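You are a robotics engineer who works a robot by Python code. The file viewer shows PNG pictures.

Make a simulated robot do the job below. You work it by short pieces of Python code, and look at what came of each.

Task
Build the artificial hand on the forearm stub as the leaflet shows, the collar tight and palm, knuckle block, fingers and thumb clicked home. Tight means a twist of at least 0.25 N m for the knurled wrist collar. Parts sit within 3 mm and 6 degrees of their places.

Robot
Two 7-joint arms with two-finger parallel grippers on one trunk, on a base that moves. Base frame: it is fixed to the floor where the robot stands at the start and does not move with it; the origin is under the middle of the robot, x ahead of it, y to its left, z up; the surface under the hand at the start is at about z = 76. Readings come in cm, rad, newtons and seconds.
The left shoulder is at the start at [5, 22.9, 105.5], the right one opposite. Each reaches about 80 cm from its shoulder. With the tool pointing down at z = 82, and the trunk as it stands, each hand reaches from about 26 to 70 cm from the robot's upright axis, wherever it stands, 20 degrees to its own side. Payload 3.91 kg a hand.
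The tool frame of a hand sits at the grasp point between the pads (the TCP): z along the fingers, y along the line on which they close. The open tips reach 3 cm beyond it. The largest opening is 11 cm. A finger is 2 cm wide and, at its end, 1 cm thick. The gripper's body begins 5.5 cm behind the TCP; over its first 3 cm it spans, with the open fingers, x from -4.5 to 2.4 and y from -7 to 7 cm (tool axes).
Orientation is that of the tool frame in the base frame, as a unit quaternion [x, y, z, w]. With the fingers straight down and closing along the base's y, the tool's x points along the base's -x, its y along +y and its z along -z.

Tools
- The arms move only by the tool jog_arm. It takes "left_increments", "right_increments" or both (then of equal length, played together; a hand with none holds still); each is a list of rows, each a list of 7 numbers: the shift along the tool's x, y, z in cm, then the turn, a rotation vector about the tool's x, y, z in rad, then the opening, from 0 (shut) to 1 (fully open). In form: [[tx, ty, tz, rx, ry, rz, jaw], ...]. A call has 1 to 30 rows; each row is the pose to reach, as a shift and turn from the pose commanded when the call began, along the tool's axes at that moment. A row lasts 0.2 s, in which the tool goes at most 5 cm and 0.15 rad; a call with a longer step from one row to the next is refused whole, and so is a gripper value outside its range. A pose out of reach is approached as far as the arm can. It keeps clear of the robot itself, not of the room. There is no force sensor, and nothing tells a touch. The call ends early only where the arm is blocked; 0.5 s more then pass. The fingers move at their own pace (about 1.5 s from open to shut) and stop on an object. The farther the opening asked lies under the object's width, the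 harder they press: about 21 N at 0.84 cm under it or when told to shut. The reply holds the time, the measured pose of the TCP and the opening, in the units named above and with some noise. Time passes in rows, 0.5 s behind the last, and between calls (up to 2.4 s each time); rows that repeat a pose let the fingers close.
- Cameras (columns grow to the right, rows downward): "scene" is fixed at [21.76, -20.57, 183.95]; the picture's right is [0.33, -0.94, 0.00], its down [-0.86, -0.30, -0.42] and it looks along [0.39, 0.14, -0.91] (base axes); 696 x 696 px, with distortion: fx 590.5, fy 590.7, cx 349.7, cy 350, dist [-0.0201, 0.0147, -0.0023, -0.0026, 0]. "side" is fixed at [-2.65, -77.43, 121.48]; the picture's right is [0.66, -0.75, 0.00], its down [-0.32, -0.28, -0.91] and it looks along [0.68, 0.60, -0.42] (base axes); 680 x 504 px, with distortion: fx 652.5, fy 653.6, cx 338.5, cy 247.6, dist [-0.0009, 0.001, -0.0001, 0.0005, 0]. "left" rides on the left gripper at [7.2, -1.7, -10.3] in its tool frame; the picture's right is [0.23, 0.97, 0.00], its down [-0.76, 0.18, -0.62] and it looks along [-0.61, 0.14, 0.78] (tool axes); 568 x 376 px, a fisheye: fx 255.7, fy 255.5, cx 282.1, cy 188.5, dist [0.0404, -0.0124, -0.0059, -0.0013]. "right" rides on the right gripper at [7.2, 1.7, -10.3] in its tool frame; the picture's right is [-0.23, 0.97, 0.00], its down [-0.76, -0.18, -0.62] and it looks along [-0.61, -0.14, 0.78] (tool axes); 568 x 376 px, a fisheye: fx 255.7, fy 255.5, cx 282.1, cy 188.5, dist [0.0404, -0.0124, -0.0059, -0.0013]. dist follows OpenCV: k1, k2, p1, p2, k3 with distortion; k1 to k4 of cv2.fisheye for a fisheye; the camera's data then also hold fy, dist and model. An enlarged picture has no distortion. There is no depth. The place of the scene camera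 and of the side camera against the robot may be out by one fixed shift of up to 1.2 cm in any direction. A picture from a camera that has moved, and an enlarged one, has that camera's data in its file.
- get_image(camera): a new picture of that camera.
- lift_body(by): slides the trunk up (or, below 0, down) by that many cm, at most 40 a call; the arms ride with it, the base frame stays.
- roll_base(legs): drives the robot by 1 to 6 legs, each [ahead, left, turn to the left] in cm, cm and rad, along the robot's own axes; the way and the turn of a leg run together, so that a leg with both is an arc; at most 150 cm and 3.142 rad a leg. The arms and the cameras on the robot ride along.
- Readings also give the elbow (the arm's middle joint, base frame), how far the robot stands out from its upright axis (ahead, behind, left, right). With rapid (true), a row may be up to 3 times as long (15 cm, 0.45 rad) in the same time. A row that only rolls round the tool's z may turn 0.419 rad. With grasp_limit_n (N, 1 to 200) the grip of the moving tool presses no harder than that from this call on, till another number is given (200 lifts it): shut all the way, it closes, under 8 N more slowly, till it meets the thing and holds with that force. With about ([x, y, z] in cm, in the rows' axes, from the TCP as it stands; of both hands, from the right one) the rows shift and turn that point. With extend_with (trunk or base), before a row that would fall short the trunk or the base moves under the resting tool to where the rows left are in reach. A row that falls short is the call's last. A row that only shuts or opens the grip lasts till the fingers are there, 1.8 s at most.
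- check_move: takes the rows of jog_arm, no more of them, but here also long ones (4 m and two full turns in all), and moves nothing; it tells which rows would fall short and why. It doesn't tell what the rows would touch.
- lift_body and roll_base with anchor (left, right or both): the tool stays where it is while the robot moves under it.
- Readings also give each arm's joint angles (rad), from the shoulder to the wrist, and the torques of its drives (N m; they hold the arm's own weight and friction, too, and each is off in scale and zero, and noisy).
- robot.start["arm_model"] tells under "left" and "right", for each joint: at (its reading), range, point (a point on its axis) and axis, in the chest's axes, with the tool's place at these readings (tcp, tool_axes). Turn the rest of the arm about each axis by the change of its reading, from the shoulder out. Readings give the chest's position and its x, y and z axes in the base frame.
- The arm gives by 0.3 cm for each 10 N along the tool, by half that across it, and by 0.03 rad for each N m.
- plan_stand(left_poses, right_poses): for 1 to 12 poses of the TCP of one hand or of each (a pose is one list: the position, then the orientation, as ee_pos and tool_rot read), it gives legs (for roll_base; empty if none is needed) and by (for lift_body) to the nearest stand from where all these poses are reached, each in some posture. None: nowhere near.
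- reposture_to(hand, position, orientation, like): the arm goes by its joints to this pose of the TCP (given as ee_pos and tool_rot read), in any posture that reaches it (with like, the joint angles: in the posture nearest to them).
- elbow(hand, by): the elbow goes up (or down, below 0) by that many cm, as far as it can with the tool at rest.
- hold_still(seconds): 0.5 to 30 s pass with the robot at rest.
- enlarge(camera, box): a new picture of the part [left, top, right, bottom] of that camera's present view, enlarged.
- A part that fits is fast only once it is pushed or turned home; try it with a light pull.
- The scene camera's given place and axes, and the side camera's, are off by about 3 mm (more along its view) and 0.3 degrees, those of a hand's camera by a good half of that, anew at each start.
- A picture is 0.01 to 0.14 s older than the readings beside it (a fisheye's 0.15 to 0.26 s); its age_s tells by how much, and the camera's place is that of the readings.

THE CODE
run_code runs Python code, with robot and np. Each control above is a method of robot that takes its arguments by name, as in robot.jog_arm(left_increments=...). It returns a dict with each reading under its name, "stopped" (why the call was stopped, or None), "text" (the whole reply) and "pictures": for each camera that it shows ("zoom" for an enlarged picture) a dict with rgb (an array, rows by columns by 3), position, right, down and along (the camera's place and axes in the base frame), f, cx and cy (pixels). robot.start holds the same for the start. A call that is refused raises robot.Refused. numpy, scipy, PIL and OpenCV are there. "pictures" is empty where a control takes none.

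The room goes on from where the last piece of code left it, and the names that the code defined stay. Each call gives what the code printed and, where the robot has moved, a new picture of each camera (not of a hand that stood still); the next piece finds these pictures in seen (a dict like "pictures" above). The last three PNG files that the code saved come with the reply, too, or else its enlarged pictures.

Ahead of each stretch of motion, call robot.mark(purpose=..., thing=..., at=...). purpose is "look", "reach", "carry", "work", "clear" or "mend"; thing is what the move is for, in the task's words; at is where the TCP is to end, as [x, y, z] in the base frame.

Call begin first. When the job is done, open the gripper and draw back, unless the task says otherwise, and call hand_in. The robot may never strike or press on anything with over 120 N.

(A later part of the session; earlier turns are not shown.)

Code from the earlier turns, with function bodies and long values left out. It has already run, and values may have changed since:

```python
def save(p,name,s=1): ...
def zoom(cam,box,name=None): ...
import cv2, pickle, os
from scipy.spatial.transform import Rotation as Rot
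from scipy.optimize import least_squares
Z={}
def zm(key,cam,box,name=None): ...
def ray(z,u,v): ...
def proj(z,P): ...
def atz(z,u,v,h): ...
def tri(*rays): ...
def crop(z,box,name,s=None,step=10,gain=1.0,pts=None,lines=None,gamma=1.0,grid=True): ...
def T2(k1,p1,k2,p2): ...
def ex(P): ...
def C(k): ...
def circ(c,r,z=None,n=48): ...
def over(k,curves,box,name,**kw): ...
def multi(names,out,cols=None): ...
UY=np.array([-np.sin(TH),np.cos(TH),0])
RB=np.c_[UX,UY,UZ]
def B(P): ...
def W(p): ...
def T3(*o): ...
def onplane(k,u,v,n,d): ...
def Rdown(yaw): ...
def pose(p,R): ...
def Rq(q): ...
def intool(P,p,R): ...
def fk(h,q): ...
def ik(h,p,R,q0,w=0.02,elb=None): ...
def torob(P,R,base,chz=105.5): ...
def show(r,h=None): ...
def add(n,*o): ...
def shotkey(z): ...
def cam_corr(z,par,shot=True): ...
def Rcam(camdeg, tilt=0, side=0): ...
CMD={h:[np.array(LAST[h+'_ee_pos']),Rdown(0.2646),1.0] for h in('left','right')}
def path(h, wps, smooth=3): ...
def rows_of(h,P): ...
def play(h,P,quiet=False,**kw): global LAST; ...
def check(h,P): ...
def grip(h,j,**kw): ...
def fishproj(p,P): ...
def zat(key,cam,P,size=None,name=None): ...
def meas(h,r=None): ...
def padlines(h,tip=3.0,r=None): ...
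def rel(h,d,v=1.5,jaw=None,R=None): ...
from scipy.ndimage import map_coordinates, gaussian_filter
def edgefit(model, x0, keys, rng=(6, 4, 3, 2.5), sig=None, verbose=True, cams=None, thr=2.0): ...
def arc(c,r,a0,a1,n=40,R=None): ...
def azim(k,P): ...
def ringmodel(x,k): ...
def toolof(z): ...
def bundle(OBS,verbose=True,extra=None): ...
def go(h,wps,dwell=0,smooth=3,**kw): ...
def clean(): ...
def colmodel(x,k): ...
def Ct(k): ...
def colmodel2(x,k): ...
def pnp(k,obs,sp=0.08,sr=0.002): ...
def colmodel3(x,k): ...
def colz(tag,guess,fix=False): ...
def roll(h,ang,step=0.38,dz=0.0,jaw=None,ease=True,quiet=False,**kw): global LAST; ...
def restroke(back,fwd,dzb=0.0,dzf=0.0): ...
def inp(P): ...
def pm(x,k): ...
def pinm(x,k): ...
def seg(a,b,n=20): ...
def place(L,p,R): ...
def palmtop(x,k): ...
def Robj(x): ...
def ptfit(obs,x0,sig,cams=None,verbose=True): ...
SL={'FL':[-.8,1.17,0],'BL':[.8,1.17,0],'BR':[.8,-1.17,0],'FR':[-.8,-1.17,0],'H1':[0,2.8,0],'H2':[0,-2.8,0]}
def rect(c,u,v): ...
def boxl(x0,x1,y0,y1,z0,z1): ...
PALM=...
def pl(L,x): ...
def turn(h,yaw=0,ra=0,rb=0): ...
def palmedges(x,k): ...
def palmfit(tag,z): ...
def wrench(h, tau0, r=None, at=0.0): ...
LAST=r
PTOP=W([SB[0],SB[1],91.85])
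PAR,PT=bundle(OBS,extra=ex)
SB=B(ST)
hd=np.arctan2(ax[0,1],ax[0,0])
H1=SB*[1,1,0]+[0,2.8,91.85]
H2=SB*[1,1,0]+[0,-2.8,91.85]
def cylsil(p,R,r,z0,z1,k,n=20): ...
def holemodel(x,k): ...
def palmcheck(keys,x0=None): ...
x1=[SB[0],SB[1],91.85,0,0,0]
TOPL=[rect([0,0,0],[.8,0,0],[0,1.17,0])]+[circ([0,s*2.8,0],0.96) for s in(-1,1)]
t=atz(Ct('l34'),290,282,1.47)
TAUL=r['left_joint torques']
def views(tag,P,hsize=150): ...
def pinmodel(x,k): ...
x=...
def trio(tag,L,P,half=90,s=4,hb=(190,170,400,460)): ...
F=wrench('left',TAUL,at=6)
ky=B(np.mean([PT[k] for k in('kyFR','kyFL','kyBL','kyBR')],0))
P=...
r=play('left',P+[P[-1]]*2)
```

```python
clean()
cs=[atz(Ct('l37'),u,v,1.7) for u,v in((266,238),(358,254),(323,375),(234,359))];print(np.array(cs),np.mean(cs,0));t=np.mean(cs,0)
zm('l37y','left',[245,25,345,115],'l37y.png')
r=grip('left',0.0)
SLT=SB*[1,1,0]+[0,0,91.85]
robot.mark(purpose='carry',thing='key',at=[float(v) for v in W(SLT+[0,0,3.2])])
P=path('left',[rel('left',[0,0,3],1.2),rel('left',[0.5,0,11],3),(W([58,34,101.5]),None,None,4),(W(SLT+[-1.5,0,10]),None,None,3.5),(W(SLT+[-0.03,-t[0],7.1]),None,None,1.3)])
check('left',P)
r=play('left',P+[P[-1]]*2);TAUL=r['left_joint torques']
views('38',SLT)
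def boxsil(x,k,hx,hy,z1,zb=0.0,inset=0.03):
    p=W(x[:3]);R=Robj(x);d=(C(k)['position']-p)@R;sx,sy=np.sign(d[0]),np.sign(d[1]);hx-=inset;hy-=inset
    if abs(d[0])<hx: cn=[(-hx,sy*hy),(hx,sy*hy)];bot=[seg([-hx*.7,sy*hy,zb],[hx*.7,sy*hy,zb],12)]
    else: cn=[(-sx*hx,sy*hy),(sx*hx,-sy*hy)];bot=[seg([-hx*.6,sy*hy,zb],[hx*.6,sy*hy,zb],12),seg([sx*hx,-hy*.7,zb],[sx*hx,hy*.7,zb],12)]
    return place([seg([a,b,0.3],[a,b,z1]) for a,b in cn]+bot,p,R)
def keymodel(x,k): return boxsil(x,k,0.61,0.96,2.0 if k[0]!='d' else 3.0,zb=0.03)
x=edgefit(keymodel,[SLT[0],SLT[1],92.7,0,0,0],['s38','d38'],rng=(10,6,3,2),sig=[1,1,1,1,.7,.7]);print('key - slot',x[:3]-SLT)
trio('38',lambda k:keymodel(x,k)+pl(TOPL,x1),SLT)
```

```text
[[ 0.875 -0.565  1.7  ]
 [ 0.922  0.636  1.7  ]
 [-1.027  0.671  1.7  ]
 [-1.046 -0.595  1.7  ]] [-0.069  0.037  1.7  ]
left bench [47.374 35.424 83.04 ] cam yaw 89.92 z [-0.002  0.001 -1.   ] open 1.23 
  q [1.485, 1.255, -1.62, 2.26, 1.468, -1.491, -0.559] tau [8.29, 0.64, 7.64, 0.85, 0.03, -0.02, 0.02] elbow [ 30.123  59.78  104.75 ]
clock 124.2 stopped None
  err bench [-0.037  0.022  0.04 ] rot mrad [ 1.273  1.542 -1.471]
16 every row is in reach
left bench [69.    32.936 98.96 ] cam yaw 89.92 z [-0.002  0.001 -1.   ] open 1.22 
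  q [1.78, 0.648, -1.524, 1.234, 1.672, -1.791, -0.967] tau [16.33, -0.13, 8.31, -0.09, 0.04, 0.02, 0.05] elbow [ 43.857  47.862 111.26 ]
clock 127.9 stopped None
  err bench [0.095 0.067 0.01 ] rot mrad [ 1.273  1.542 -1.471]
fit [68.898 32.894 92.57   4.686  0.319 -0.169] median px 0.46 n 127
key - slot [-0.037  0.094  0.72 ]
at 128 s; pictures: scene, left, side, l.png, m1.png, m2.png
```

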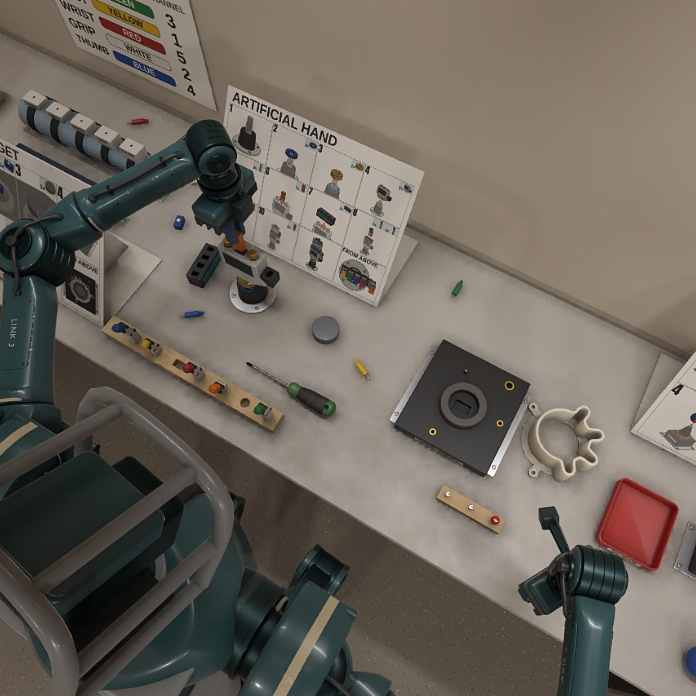

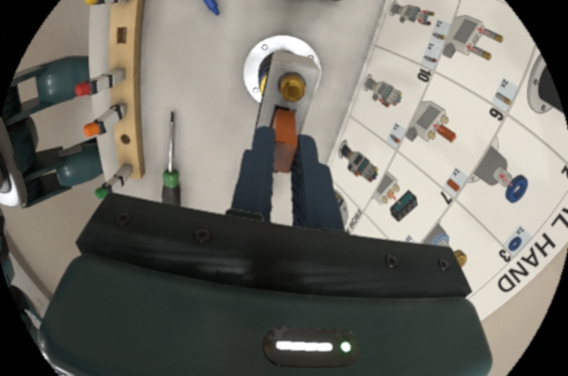

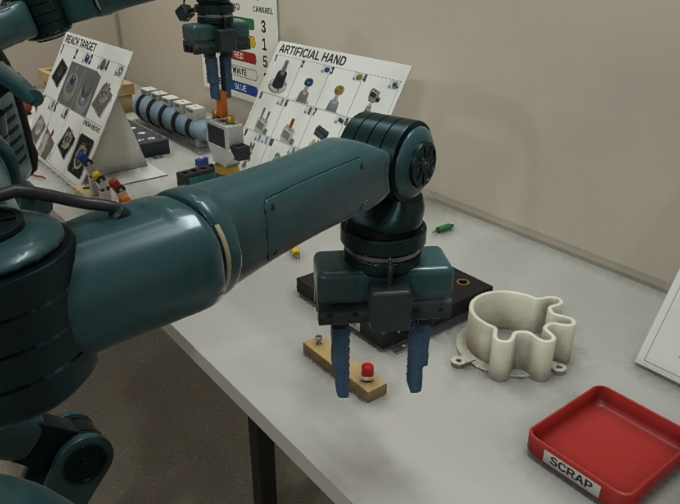

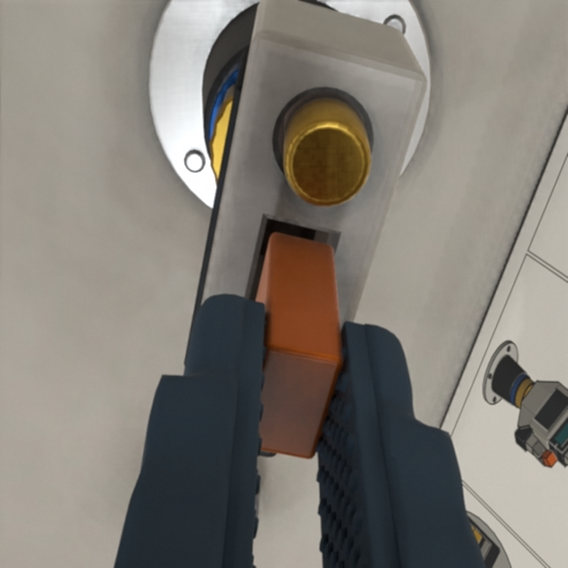

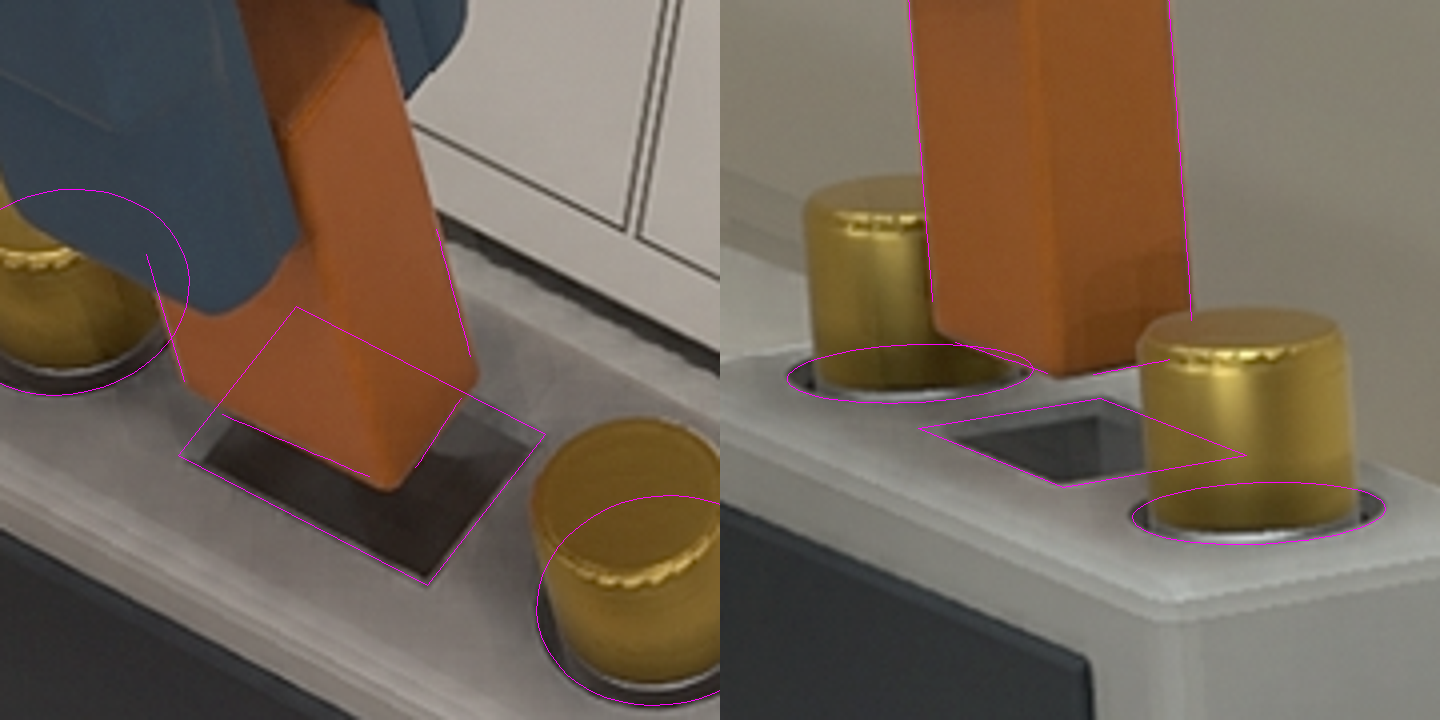

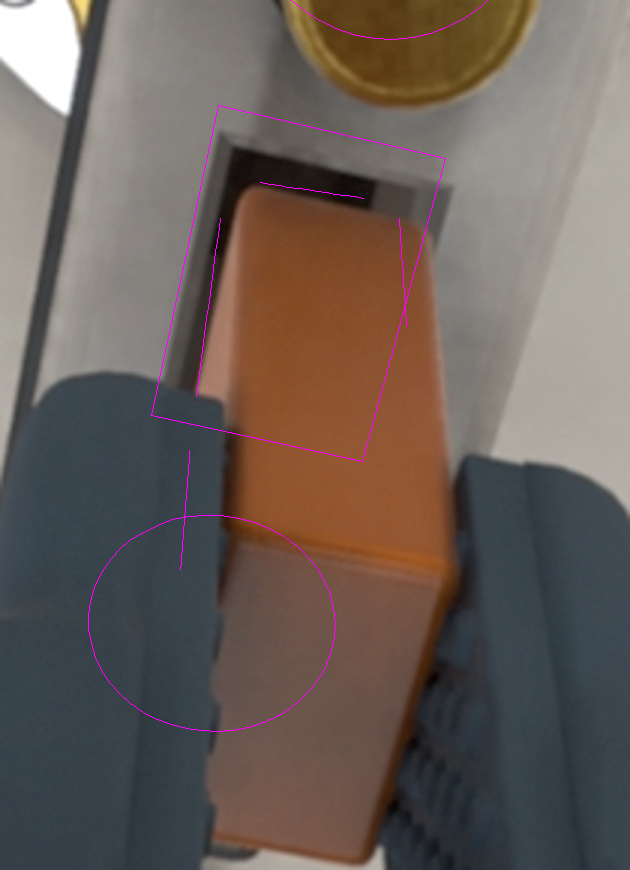

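```python
clean()
def edgefit(model,x0,keys,rng=(6,4,3,2.5),sig=None,verbose=True,cams=None,thr=2.0,wt=0.5):
    x=np.array(x0,float);ims={k:gaussian_filter(255*(Z[k]['rgb']/255.)**0.7,(0.8,0.8,0)) for k in keys}
    cams=cams or {};cs={k:cams.get(k) or C(k) for k in keys}
    for R_ in rng:
        data=[]
        for k in keys:
            for li,L in enumerate(model(x,k)):
                uv=proj(cs[k],L);t=np.gradient(uv,axis=0);t/=np.linalg.norm(t,axis=1)[:,None]+1e-9;n=np.c_[-t[:,1],t[:,0]]
                s=np.arange(-R_-1,R_+1.01,0.25);G=uv[:,None]+s[None,:,None]*n[:,None]
                I=np.stack([map_coordinates(ims[k][...,c],[G[...,1],G[...,0]],order=1,mode='nearest') for c in range(3)],-1)
                g=np.linalg.norm(I[:,4:]-I[:,:-4],axis=2);ss=s[2:-2]
                i=np.argmax(g*np.exp(-0.5*(ss/(1.5*R_))**2),1);gm=g[np.arange(len(i)),i]
                ok=(i>0)&(i<len(ss)-1)&(gm>thr)&(uv[:,0]>3)&(uv[:,1]>3)&(uv[:,0]<ims[k].shape[1]-4)&(uv[:,1]<ims[k].shape[0]-4)
                data.append((k,li,ok,uv+ss[i][:,None]*n,n))
        f=max(0.8,R_/3)
        def res(xx,raw=False):
            M={k:model(xx,k) for k in keys}
            r=np.concatenate([np.sum((proj(cs[k],M[k][li])-q)*n,1)[ok] for k,li,ok,q,n in data])
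            if raw: return r
            r=wt*np.sign(r)*f*np.sqrt(np.log1p((r/f)**2))
            return r if sig is None else np.r_[r,(xx-np.array(x0))/np.array(sig)]
        x=least_squares(res,x,x_scale='jac').x
    if verbose: r=res(x,True);print('fit',x,'median px',round(float(np.median(np.abs(r))),2),'n',len(r))
    return x
def PW(l): return W(np.array([SB[0],SB[1],91.85])+np.array(l))
pnp('l38',[(PW(SL['FL']),263.5,214),(PW(SL['BL']),341,232),(PT['fs2'],194.5,161.5),(PT['fs4'],394.5,26)])
def boxsil(x,k,hx,hy,z1,ch=0.1,inset=0.02):
    p=W(x[:3]);R=Robj(x);d=(C(k)['position']-p)@R;sx,sy=np.sign(d[0]),np.sign(d[1])
    low=d[2]<0.6*np.hypot(d[0],d[1]);zb,c=(0.0,ch) if low else (ch,0.0)
    bot=[seg([-hx*.6,sy*(hy-c),zb],[hx*.6,sy*(hy-c),zb],12)]
    if abs(d[0])<hx: cn=[(-hx,sy*hy),(hx,sy*hy)]
    else: cn=[(-sx*hx,sy*hy),(sx*hx,-sy*hy)];bot+=[seg([sx*(hx-c),-hy*.7,zb],[sx*(hx-c),hy*.7,zb],12)]
    cn=[(a-np.sign(a)*inset,b-np.sign(b)*inset) for a,b in cn]
    return place([seg([a,b,0.3],[a,b,z1]) for a,b in cn]+bot,p,R)
def keymodel(x,k): return boxsil(x,k,0.62,0.97,2.0 if k[0]!='d' else 3.0)
for ks in(['s38','d38'],['s38','d38','l38']):
    x=edgefit(keymodel,[SLT[0],SLT[1]+.1,92.6,0,0,0],ks,rng=(8,5,3,2),sig=[1,1,1,.3,.4,.4]);print('key - slot',x[:3]-SLT)
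trio('38',lambda k:keymodel(x,k)+pl(TOPL,x1),SLT)
```

```text
pnp [-0.019  0.129 -0.238] [-2.491  2.659 -1.519] [ 1.2 -0.9 -0.2 -1.2  0.2 -1.1 -1.9  3.2]
fit [68.898 32.894 92.575  0.119 -0.024 -0.032] median px 0.27 n 121
key - slot [-0.038  0.094  0.725]
fit [68.918 32.946 92.545  0.097 -0.009  0.155] median px 0.51 n 164
key - slot [-0.018  0.146  0.695]
at 128 s; pictures: m1.png, m2.png
```

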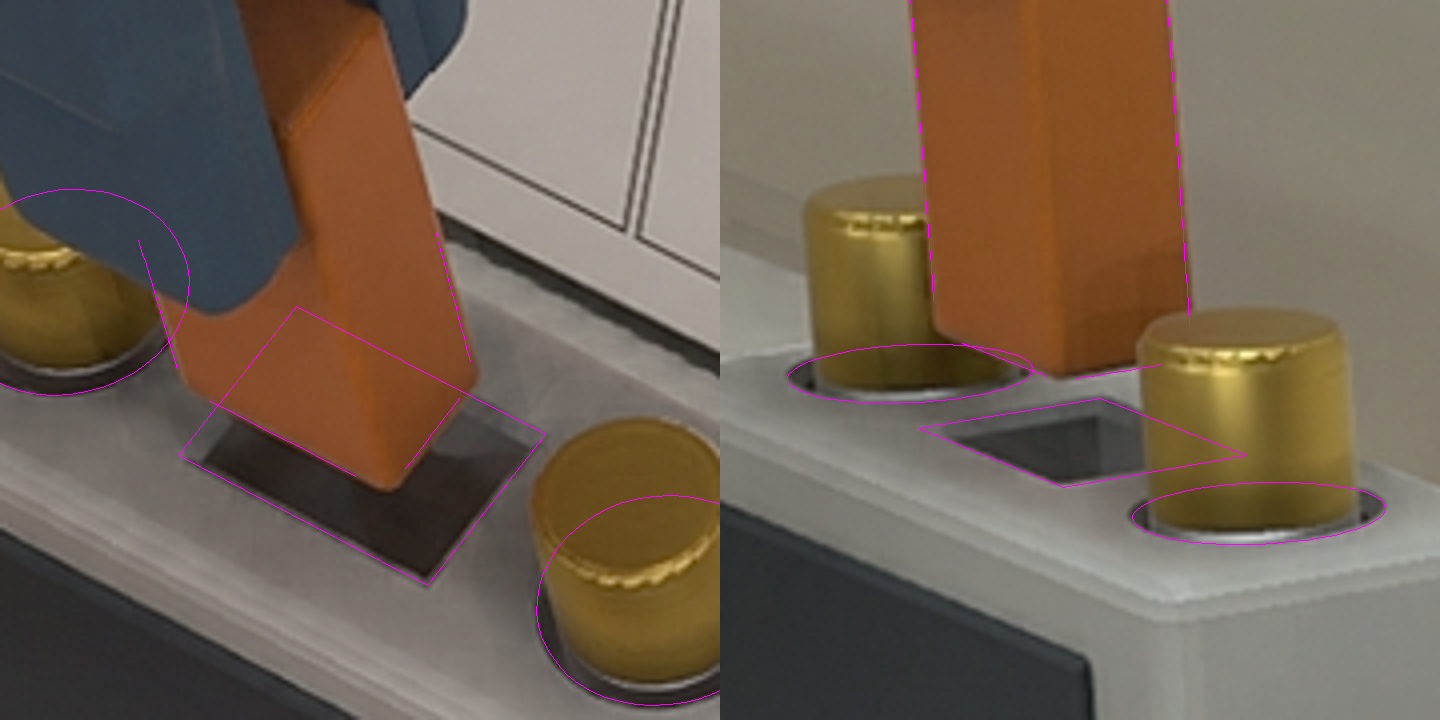

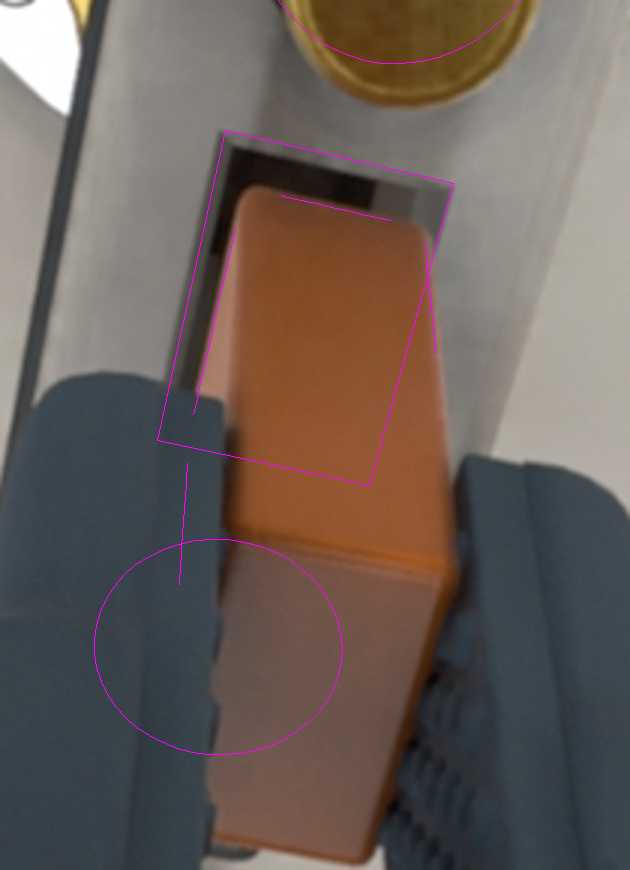

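```python
clean()
r=go('left',[rel('left',[0.08,-0.11,-0.4],0.25),rel('left',[0.08,-0.11,-1.6],0.4)],smooth=1)
F=wrench('left',TAUL,at=6);print('F',F)
if F[2]<4:
    r=go('left',[rel('left',[np.clip(F[0]*0.03,-.1,.1),np.clip(F[1]*0.03,-.1,.1),-2.35],0.6)],smooth=2)
    print('F',wrench('left',TAUL,at=6))
zat('d39','side',W(SLT+[0,0,1]),name='d39.png')
crop('r4c',[20,80,410,545],'m1.png',s=2,step=20,gamma=.6)
crop('s_stub',[55,95,300,390],'m2.png',s=3,step=20,gamma=.6)
```

```text
left bench [68.866 32.788 97.39 ] cam yaw 89.92 z [-0.     0.003 -1.   ] open 1.22 
  q [1.749, 0.654, -1.527, 1.26, 1.66, -1.763, -0.953] tau [15.76, -0.21, 8.49, -0.3, 0.25, 0.11, 0.04] elbow [ 43.508  47.876 110.98 ]
clock 129.2 stopped None
  err bench [-0.12   0.029  0.04 ] rot mrad [ 2.815  0.27  -1.471]
F [0.183 0.895 0.59 ]
left bench [68.914 32.645 94.99 ] cam yaw 89.92 z [-0.002  0.001 -1.   ] open 1.22 
  q [1.721, 0.667, -1.559, 1.281, 1.655, -1.707, -0.949] tau [15.92, 0.08, 8.58, -0.52, 0.0, 0.04, 0.02] elbow [ 43.732  48.51  109.74 ]
clock 130.5 stopped None
  err bench [-0.077 -0.141 -0.01 ] rot mrad [ 1.273  1.542 -1.471]
F [-0.181 -0.067  0.146]
at 131 s; pictures: scene, left, side, d39.png, m1.png, m2.png
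```

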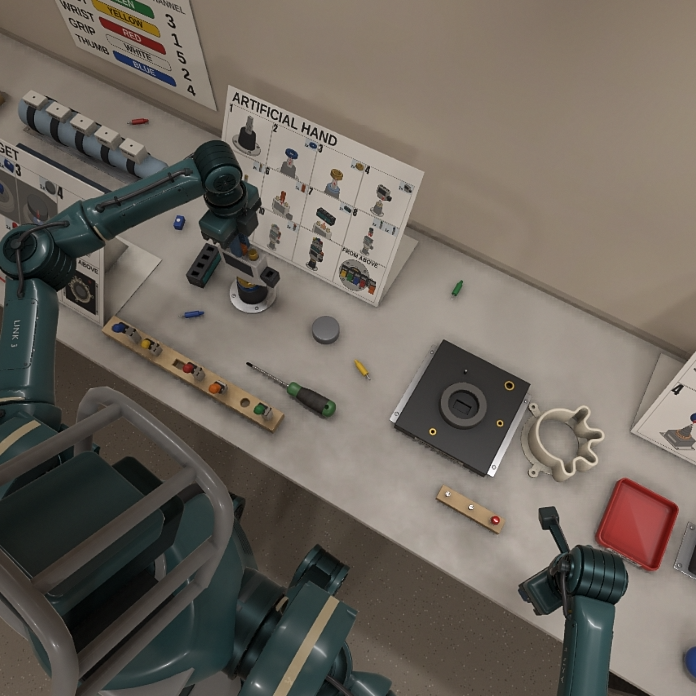

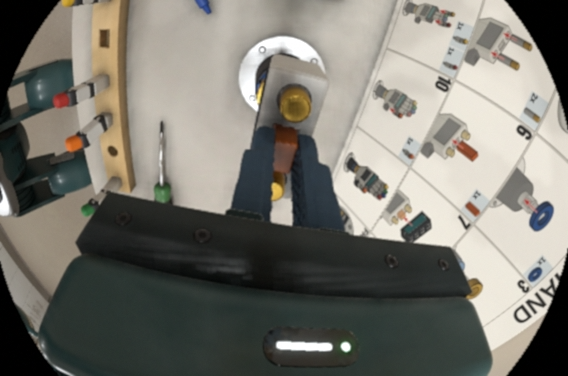

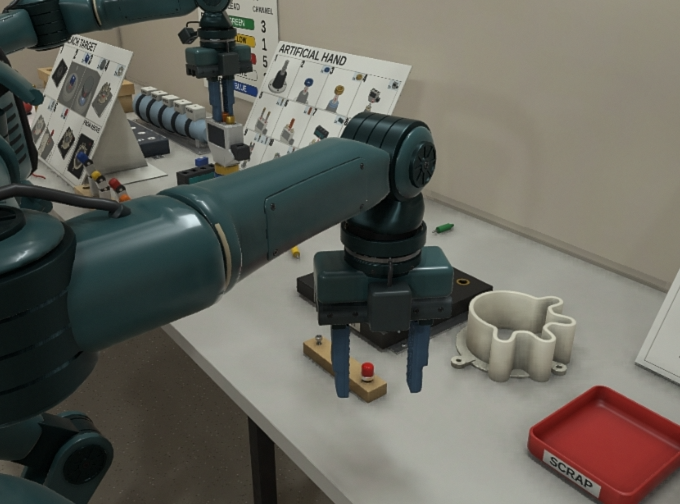

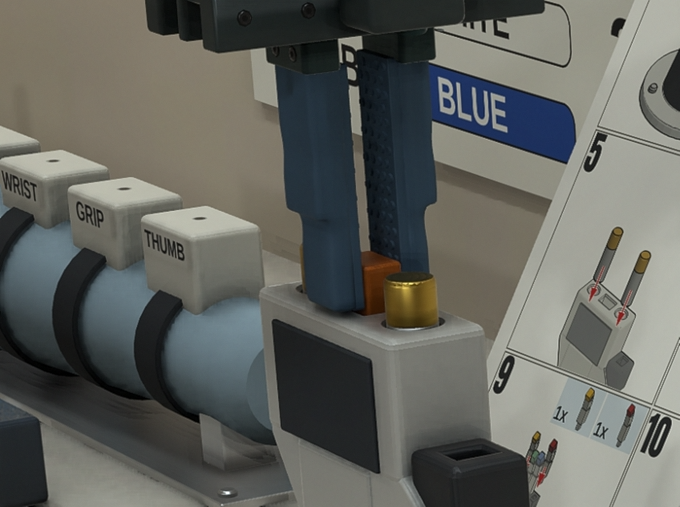

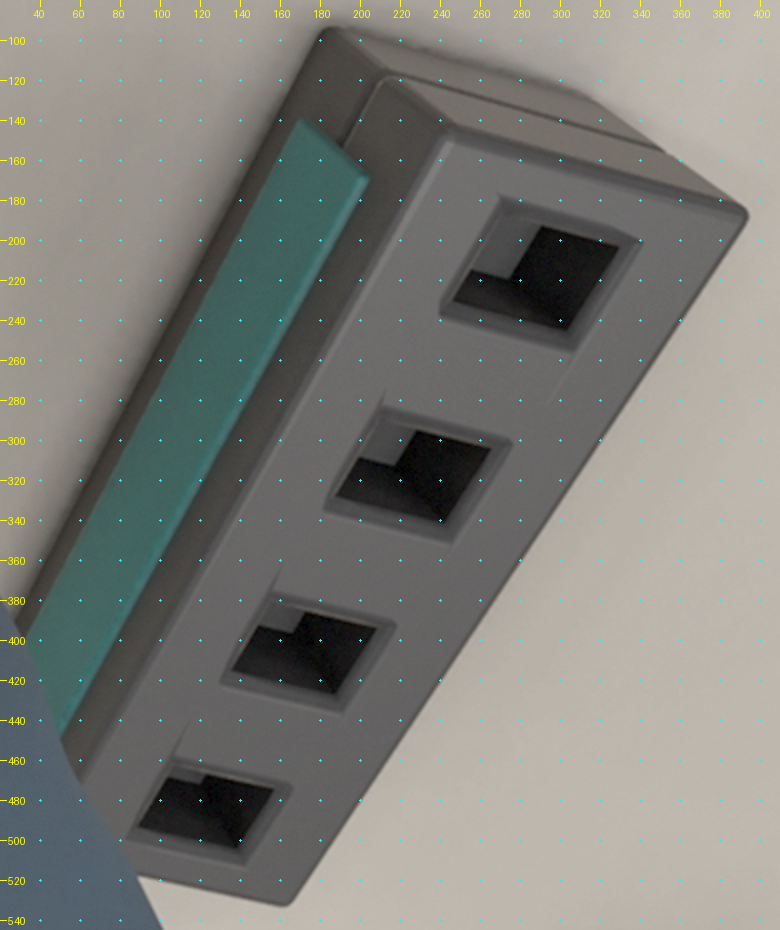

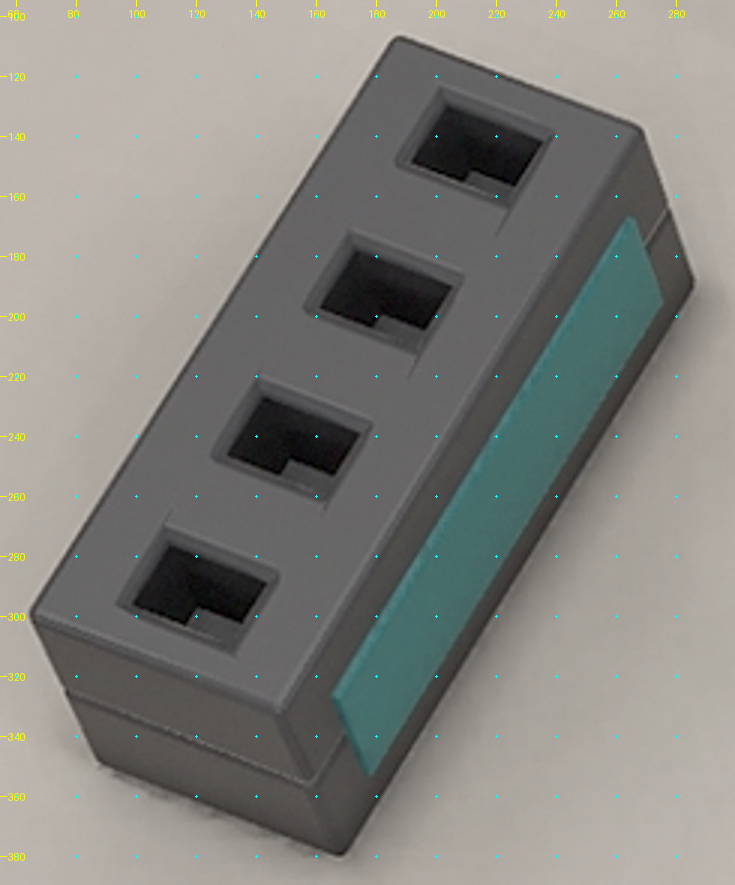

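```python
clean()
KB=B(np.mean([PT[k] for k in('k1','k2','k3','k4')],0));d=B(PT['k1']-PT['k4']);kyaw=np.degrees(np.arctan2(d[1],d[0]))%360-90;print(KB,kyaw)
xk=[*KB,kyaw,0,0]
def ink(P): return (P-W(KB))@Robj(xk)
F={'topFL':[('s_stub',147,330),('d_stub',122,246)],'topBL':[('s_stub',64.5,299.5),('d_stub',67.5,224)],'topBR':[('s_stub',187,106.5),('d_stub',280,170)],
'botFL':[('s_stub',168,380),('d_stub',130,338)],'botBL':[('s_stub',88,349),('d_stub',77,316)],'tealTL':[('s_stub',165.5,327),('d_stub',145,264)],'tealBL':[('s_stub',178,353),('d_stub',149,313)],'tealTR':[('s_stub',265,167),('d_stub',319,217)]}
for n,o in F.items():
    P,e=T3(*o);print(n,ink(P),e)
for u,v in((110,268.5),(147.5,284),(132.5,313),(93.5,296.5),(202,123),(239,139),(224,165),(186.5,149.5)): print(ink(atz(C('s_stub'),u,v,KB[2])))
for u,v in((111.5,275.5),(143.5,287.5),(99,296)): print('inner',ink(atz(C('s_stub'),u,v,KB[2]-0.12)))
P=path('left',[rel('left',[0,0,4],2.0),(W([KB[0]-0.5,KB[1]-1,97]),Rcam(150),0.5,3,0.14),(W([KB[0],KB[1],90]),Rcam(90+kyaw),0.5,3,0.14),(W([KB[0],KB[1],79.7]),None,0.48,2)])
check('left',P)
ch=np.array(LAST['chest position']);q=np.array(LAST['left_joint angles'])
for p,R,j in P[::2]+[P[-1]]:
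    q,e=ik('left',*torob(p,R,[ch[0],ch[1],hd],ch[2]),q);pts=fk('left',q)[2];E=B(ch+Rot.from_euler('z',hd).as_matrix()@pts[3]);Wr=B(ch+Rot.from_euler('z',hd).as_matrix()@pts[5])
    edge=np.linspace([45.9,54.6,76],[61.8,54.6,102.1],30);fa=np.linspace(E,Wr,30)
    print(B(p),np.round(q,2),E,round(np.linalg.norm(edge[:,None]-fa[None],axis=2).min(),1))
```

```text
[68.542 44.665 79.329] 96.90971958268247
topFL [-1.597  4.259 -0.01 ] [0.026, 0.026]
topBL [1.59  4.362 0.042] [0.014, 0.014]
topBR [ 1.626 -4.342  0.012] [0.023, 0.023]
botFL [-1.637  4.336 -3.263] [0.02, 0.02]
botBL [ 1.588  4.371 -3.277] [0.001, 0.001]
tealTL [-1.736  3.547 -0.788] [0.038, 0.038]
tealBL [-1.781  3.571 -2.515] [0.002, 0.002]
tealTR [-1.729 -3.595 -0.775] [0.011, 0.011]
[0.802 2.635 0.   ]
[-0.697  2.665  0.   ]
[-0.799  3.893  0.   ]
[ 0.761  3.851 -0.   ]
[ 0.815 -3.926  0.   ]
[-0.708 -3.857  0.   ]
[-0.752 -2.688  0.   ]
[ 0.772 -2.729  0.   ]
inner [ 0.676  2.808 -0.12 ]
inner [-0.579  2.79  -0.12 ]
inner [ 0.66   3.705 -0.12 ]
22 every row is in reach
[68.991 32.786 95.641] [ 1.73  0.67 -1.55  1.28  1.66 -1.72 -0.95] [ 43.71   48.425 110.092] 17.7
[68.953 33.215 98.178] [ 1.77  0.66 -1.54  1.25  1.68 -1.76 -0.93] [ 43.616  48.267 111.192] 18.6
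[68.757 35.471 98.506] [ 1.78  0.7  -1.55  1.25  1.68 -1.77 -0.75] [ 42.814  49.346 111.281] 18.1
[68.513 38.268 97.992] [ 1.78  0.76 -1.56  1.25  1.67 -1.77 -0.54] [ 41.795  50.69  110.986] 17.0
[68.269 41.066 97.478] [ 1.78  0.81 -1.57  1.24  1.66 -1.76 -0.33] [ 40.807  51.862 110.698] 15.8
[68.121 43.354 96.448] [ 1.77  0.85 -1.58  1.23  1.65 -1.74 -0.11] [ 40.038  52.744 110.239] 14.4
[68.266 44.113 93.868] [ 1.73  0.87 -1.6   1.24  1.64 -1.69  0.14] [ 39.814  53.13  109.258] 12.5
[68.462 44.506 90.888] [ 1.68  0.88 -1.62  1.24  1.62 -1.63  0.38] [ 39.769  53.307 108.151] 10.6
[68.542 44.665 87.393] [ 1.62  0.88 -1.64  1.24  1.61 -1.55  0.48] [ 39.777  53.389 106.842] 8.8
[68.542 44.665 83.546] [ 1.55  0.87 -1.65  1.23  1.59 -1.47  0.48] [ 39.885  53.295 105.388] 7.7
[68.542 44.665 80.341] [ 1.5   0.86 -1.67  1.21  1.58 -1.41  0.47] [ 40.074  53.047 104.143] 7.4
[68.542 44.665 79.7  ] [ 1.48  0.86 -1.67  1.21  1.58 -1.4   0.47] [ 40.121  52.978 103.889] 7.3
at 131 s; pictures: scene, side
```

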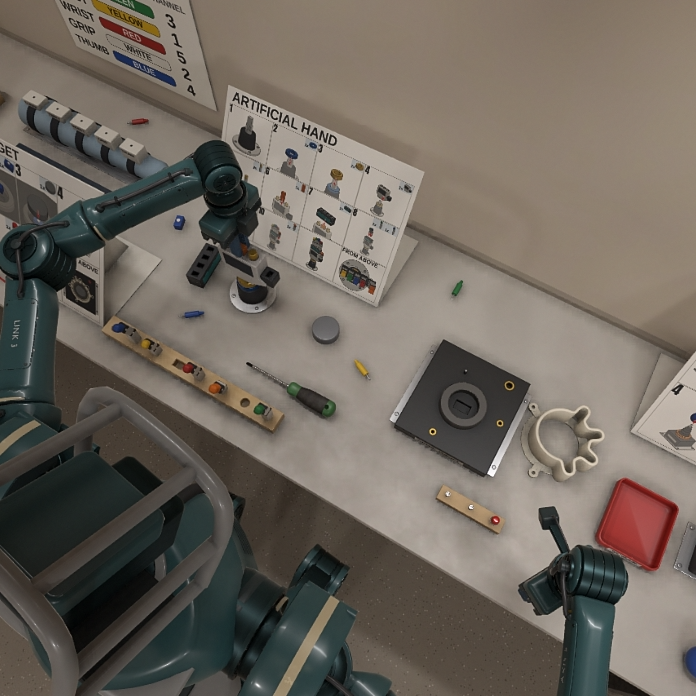

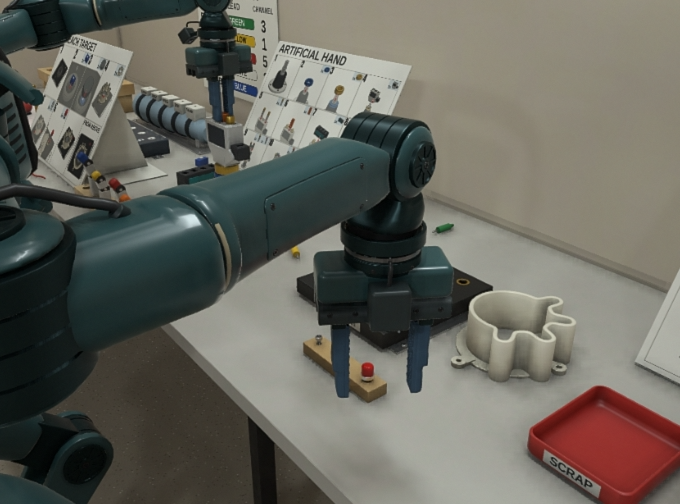

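```python
clean()
p,R,o=meas('left')
for u,v in((216,52),(545,13)): print('rail corner',intool(onplane('d39',u,v,R[:,0],p@R[:,0]-2.4),p,R))
robot.mark(purpose='clear',thing='key',at=[float(v) for v in W(SLT+[0,0,7])])
r=grip('left',0.26,quiet=True)
robot.mark(purpose='reach',thing='knuckle block',at=[float(v) for v in W([KB[0],KB[1],79.75])])
P=path('left',[rel('left',[0,0,3.5],2.0),(W([KB[0]-0.3,KB[1]-0.5,97]),Rcam(155),0.46,3,0.145),(W([KB[0],KB[1]+0.1,90]),Rcam(90+kyaw),0.46,3,0.145),(W([KB[0],KB[1]+0.1,84.5]),None,0.46,2)])
r=play('left',P+[P[-1]])
zat('l40','left',W(KB),170,'l40.png');zat('d40','side',PTOP+W([0,4,-2]),name='d40.png')
```

```text
rail corner [-2.4   -5.633 -5.636]
rail corner [-2.4    5.39  -5.585]
left bench [68.454 44.656 84.55 ] cam yaw -173.18 z [ 0.    -0.002 -1.   ] open 5.03 
  q [1.569, 0.881, -1.642, 1.241, 1.595, -1.501, 0.48] tau [14.43, -0.03, 8.49, 0.12, 0.01, 0.06, 0.06] elbow [ 39.63   53.655 105.6  ]
clock 135.3 stopped None
  err bench [-0.088 -0.109  0.05 ] rot mrad [-1.976 -0.311 -1.525]
at 135 s; pictures: scene, left, side, l40.png, d40.png
```

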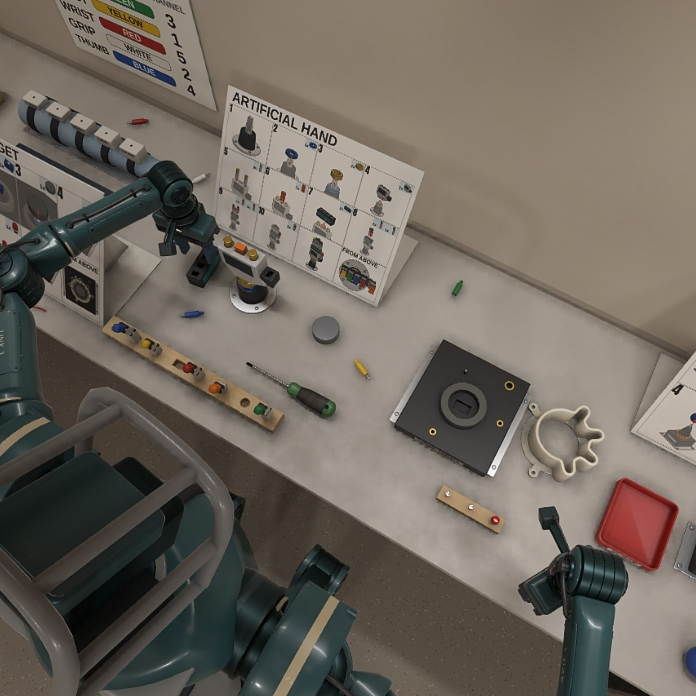

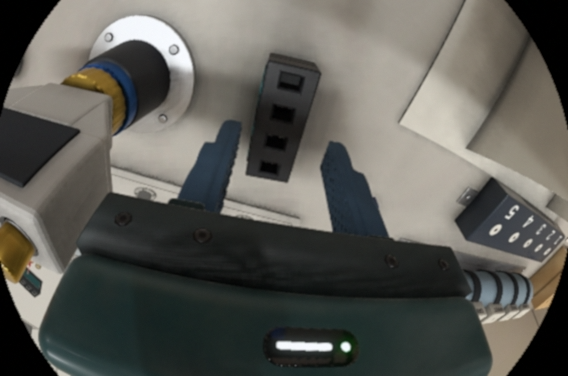

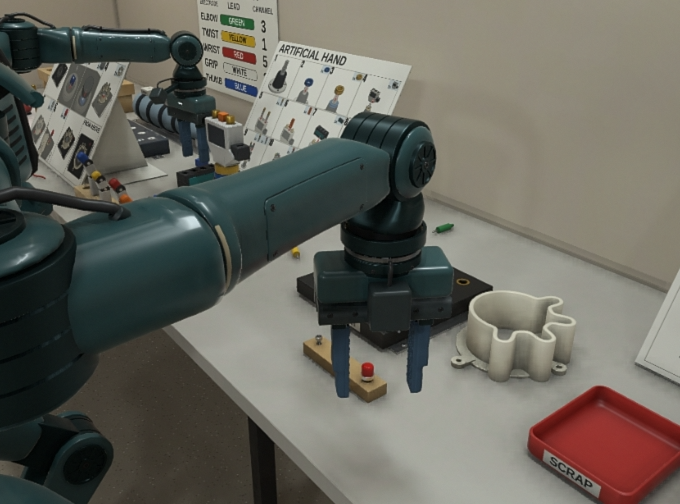

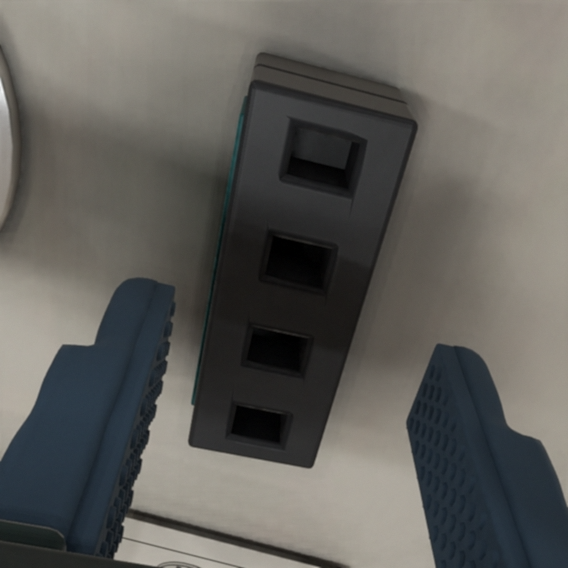

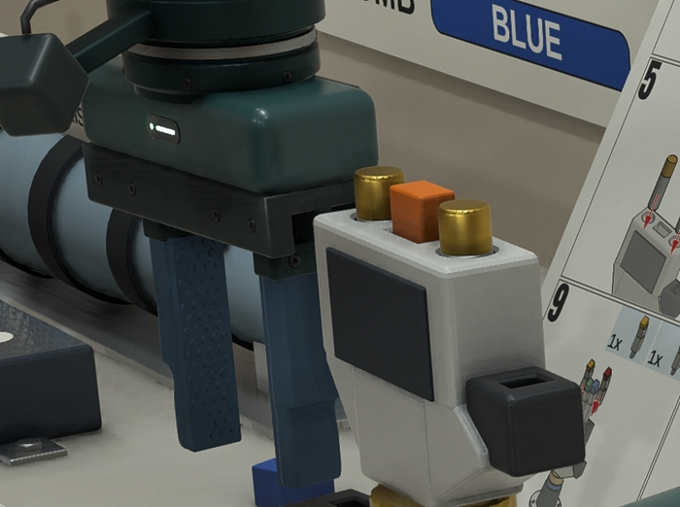

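```python
clean()
KC={'FL':[-1.6,4.35,0],'BL':[1.6,4.35,0],'BR':[1.6,-4.35,0],'FR':[-1.6,-4.35,0]}
x=ptfit([('l40',KC['FL'],250.5,80),('l40',KC['BL'],418.5,121.5),('l40',KC['BR'],313,468.5),('l40',KC['FR'],188,445.5)],xk,[1,1,1,2,.1,.1])
t=intool(W(x[:3]),*toolof(Z['l40']));print('block in tool',t)
Rt=RB.T@CMD['left'][1];dd=Rt@[t[0],t[1]-0.08,0];print(dd)
r=go('left',[rel('left',[dd[0],dd[1],79.72-84.5],1.6,0.43)])
r=grip('left',0.0)
zat('l41','left',W(KB),200,'l41.png')
```

```text
ptfit [68.455 44.541 79.311 97.082  0.001  0.035] res [ 3.2 -0.4 -2.7 -0.5 -3.   0.3  2.   1.3]
block in tool [-0.068 -0.242  5.388]
[ 0.106 -0.312  0.   ]
left bench [68.534 44.661 79.77 ] cam yaw -173.18 z [ 0.    -0.002 -1.   ] open 4.81 
  q [1.485, 0.853, -1.676, 1.201, 1.581, -1.395, 0.469] tau [15.55, 1.02, 7.99, 0.32, 0.04, -0.07, 0.06] elbow [ 40.37   52.881 103.97 ]
clock 136.7 stopped None
  err bench [-0.114  0.208  0.05 ] rot mrad [-1.976 -0.311 -1.525]
left bench [68.542 44.673 79.77 ] cam yaw -173.18 z [ 0.    -0.002 -1.   ] open 3.39 
  q [1.487, 0.855, -1.676, 1.201, 1.581, -1.395, 0.469] tau [15.01, 1.03, 7.97, 0.22, -0.02, 0.0, 0.07] elbow [ 40.37   52.881 103.97 ]
clock 137.2 stopped None
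  err bench [-0.106  0.219  0.05 ] rot mrad [-1.976 -0.311 -1.525]
at 137 s; pictures: scene, left, side, l41.png
```

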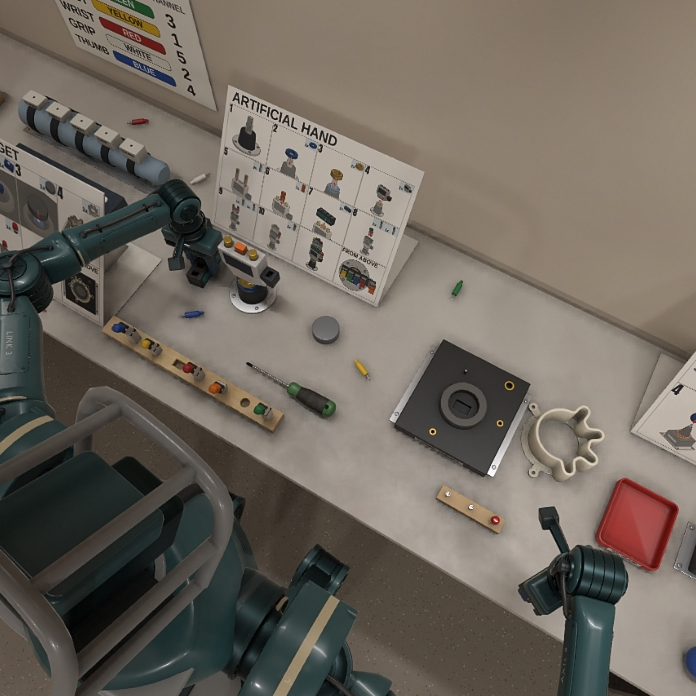

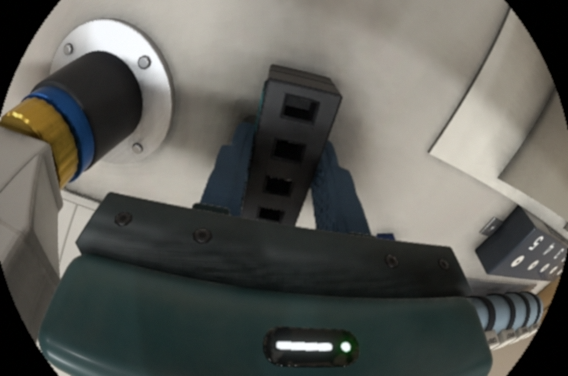

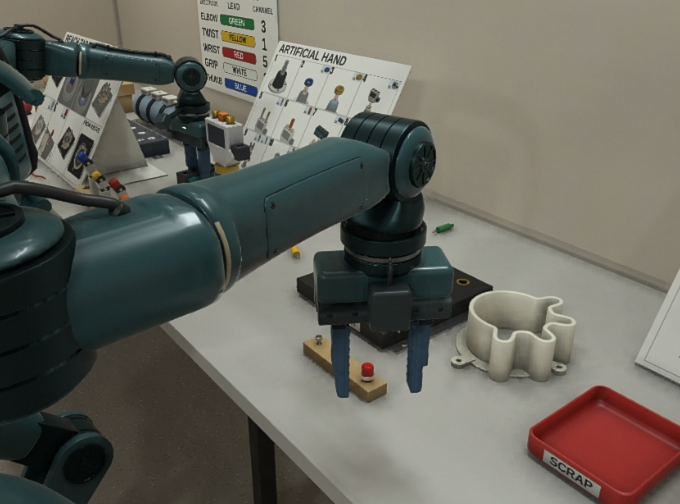

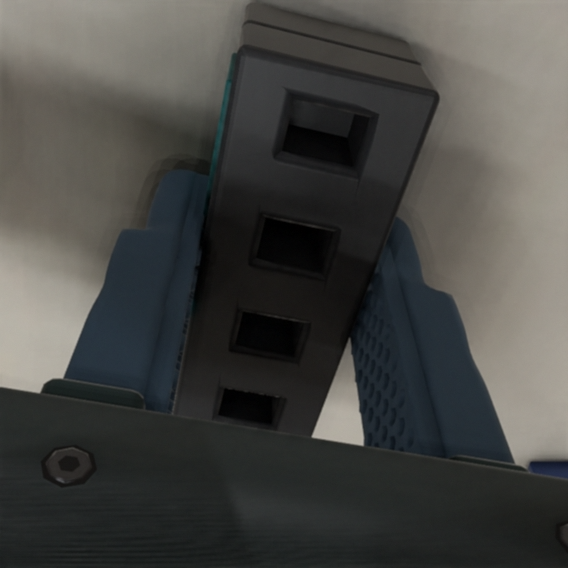

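```python
clean()
robot.mark(purpose='carry',thing='knuckle block',at=[float(v) for v in W(SLT+[0,0,3.75])])
P=path('left',[rel('left',[0,0.3,4],1.5),(W([KB[0],KB[1]+0.1,94]),Rcam(184),None,3),(W([KB[0],KB[1]-3,99.5]),Rcam(140),None,3,0.14),(W(SLT+[-0.12,0.5,7.6]),Rcam(92),None,3,0.14),(W(SLT+[-0.1,0.0,5.75]),Rcam(90),None,1.0)])
check('left',P)
r=play('left',P+[P[-1]]*2);TAUL=r['left_joint torques']
views('42',SLT+[0,0,2],200)
KN=boxl(-1.6,1.6,-4.35,4.35,0,-3.3)+[rect([-1.77,0,-1.65],[0,3.58,0],[0,0,.87])]+[rect([0,y,0],[.78,0,0],[0,.6,0]) for y in(-3.3,-1.1,1.1,3.3)]
xg=[SLT[0],SLT[1],97.15,0,0,0]
c=proj(C('s42'),W(SLT+[0,0,3])).astype(int);over('s42',pl(KN,xg)+pl(PALM[:1],x1),[c[0]-170,c[1]-150,c[0]+190,c[1]+170],'m1.png',s=3,step=20,gamma=.6)
c=proj(C('d42'),W(SLT+[0,0,3])).astype(int);over('d42',pl(KN,xg)+pl(PALM[:1],x1),[c[0]-150,c[1]-120,c[0]+150,c[1]+160],'m2.png',s=3,step=20,gamma=.6)
os.remove('s.png');os.remove('d.png')
```

```text
22 every row is in reach
left bench [68.954 32.805 97.62 ] cam yaw 89.99 z [ 0.003  0.003 -1.   ] open 3.39 
  q [1.754, 0.658, -1.532, 1.265, 1.662, -1.758, -0.953] tau [16.39, -0.6, 8.59, -0.42, 0.04, 0.02, 0.03] elbow [ 43.737  48.481 110.94 ]
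clock 142.1 stopped None
  err bench [0.119 0.005 0.02 ] rot mrad [ 3.087 -2.547 -0.198]
at 142 s; pictures: scene, left, side, l.png, m1.png, m2.png
```

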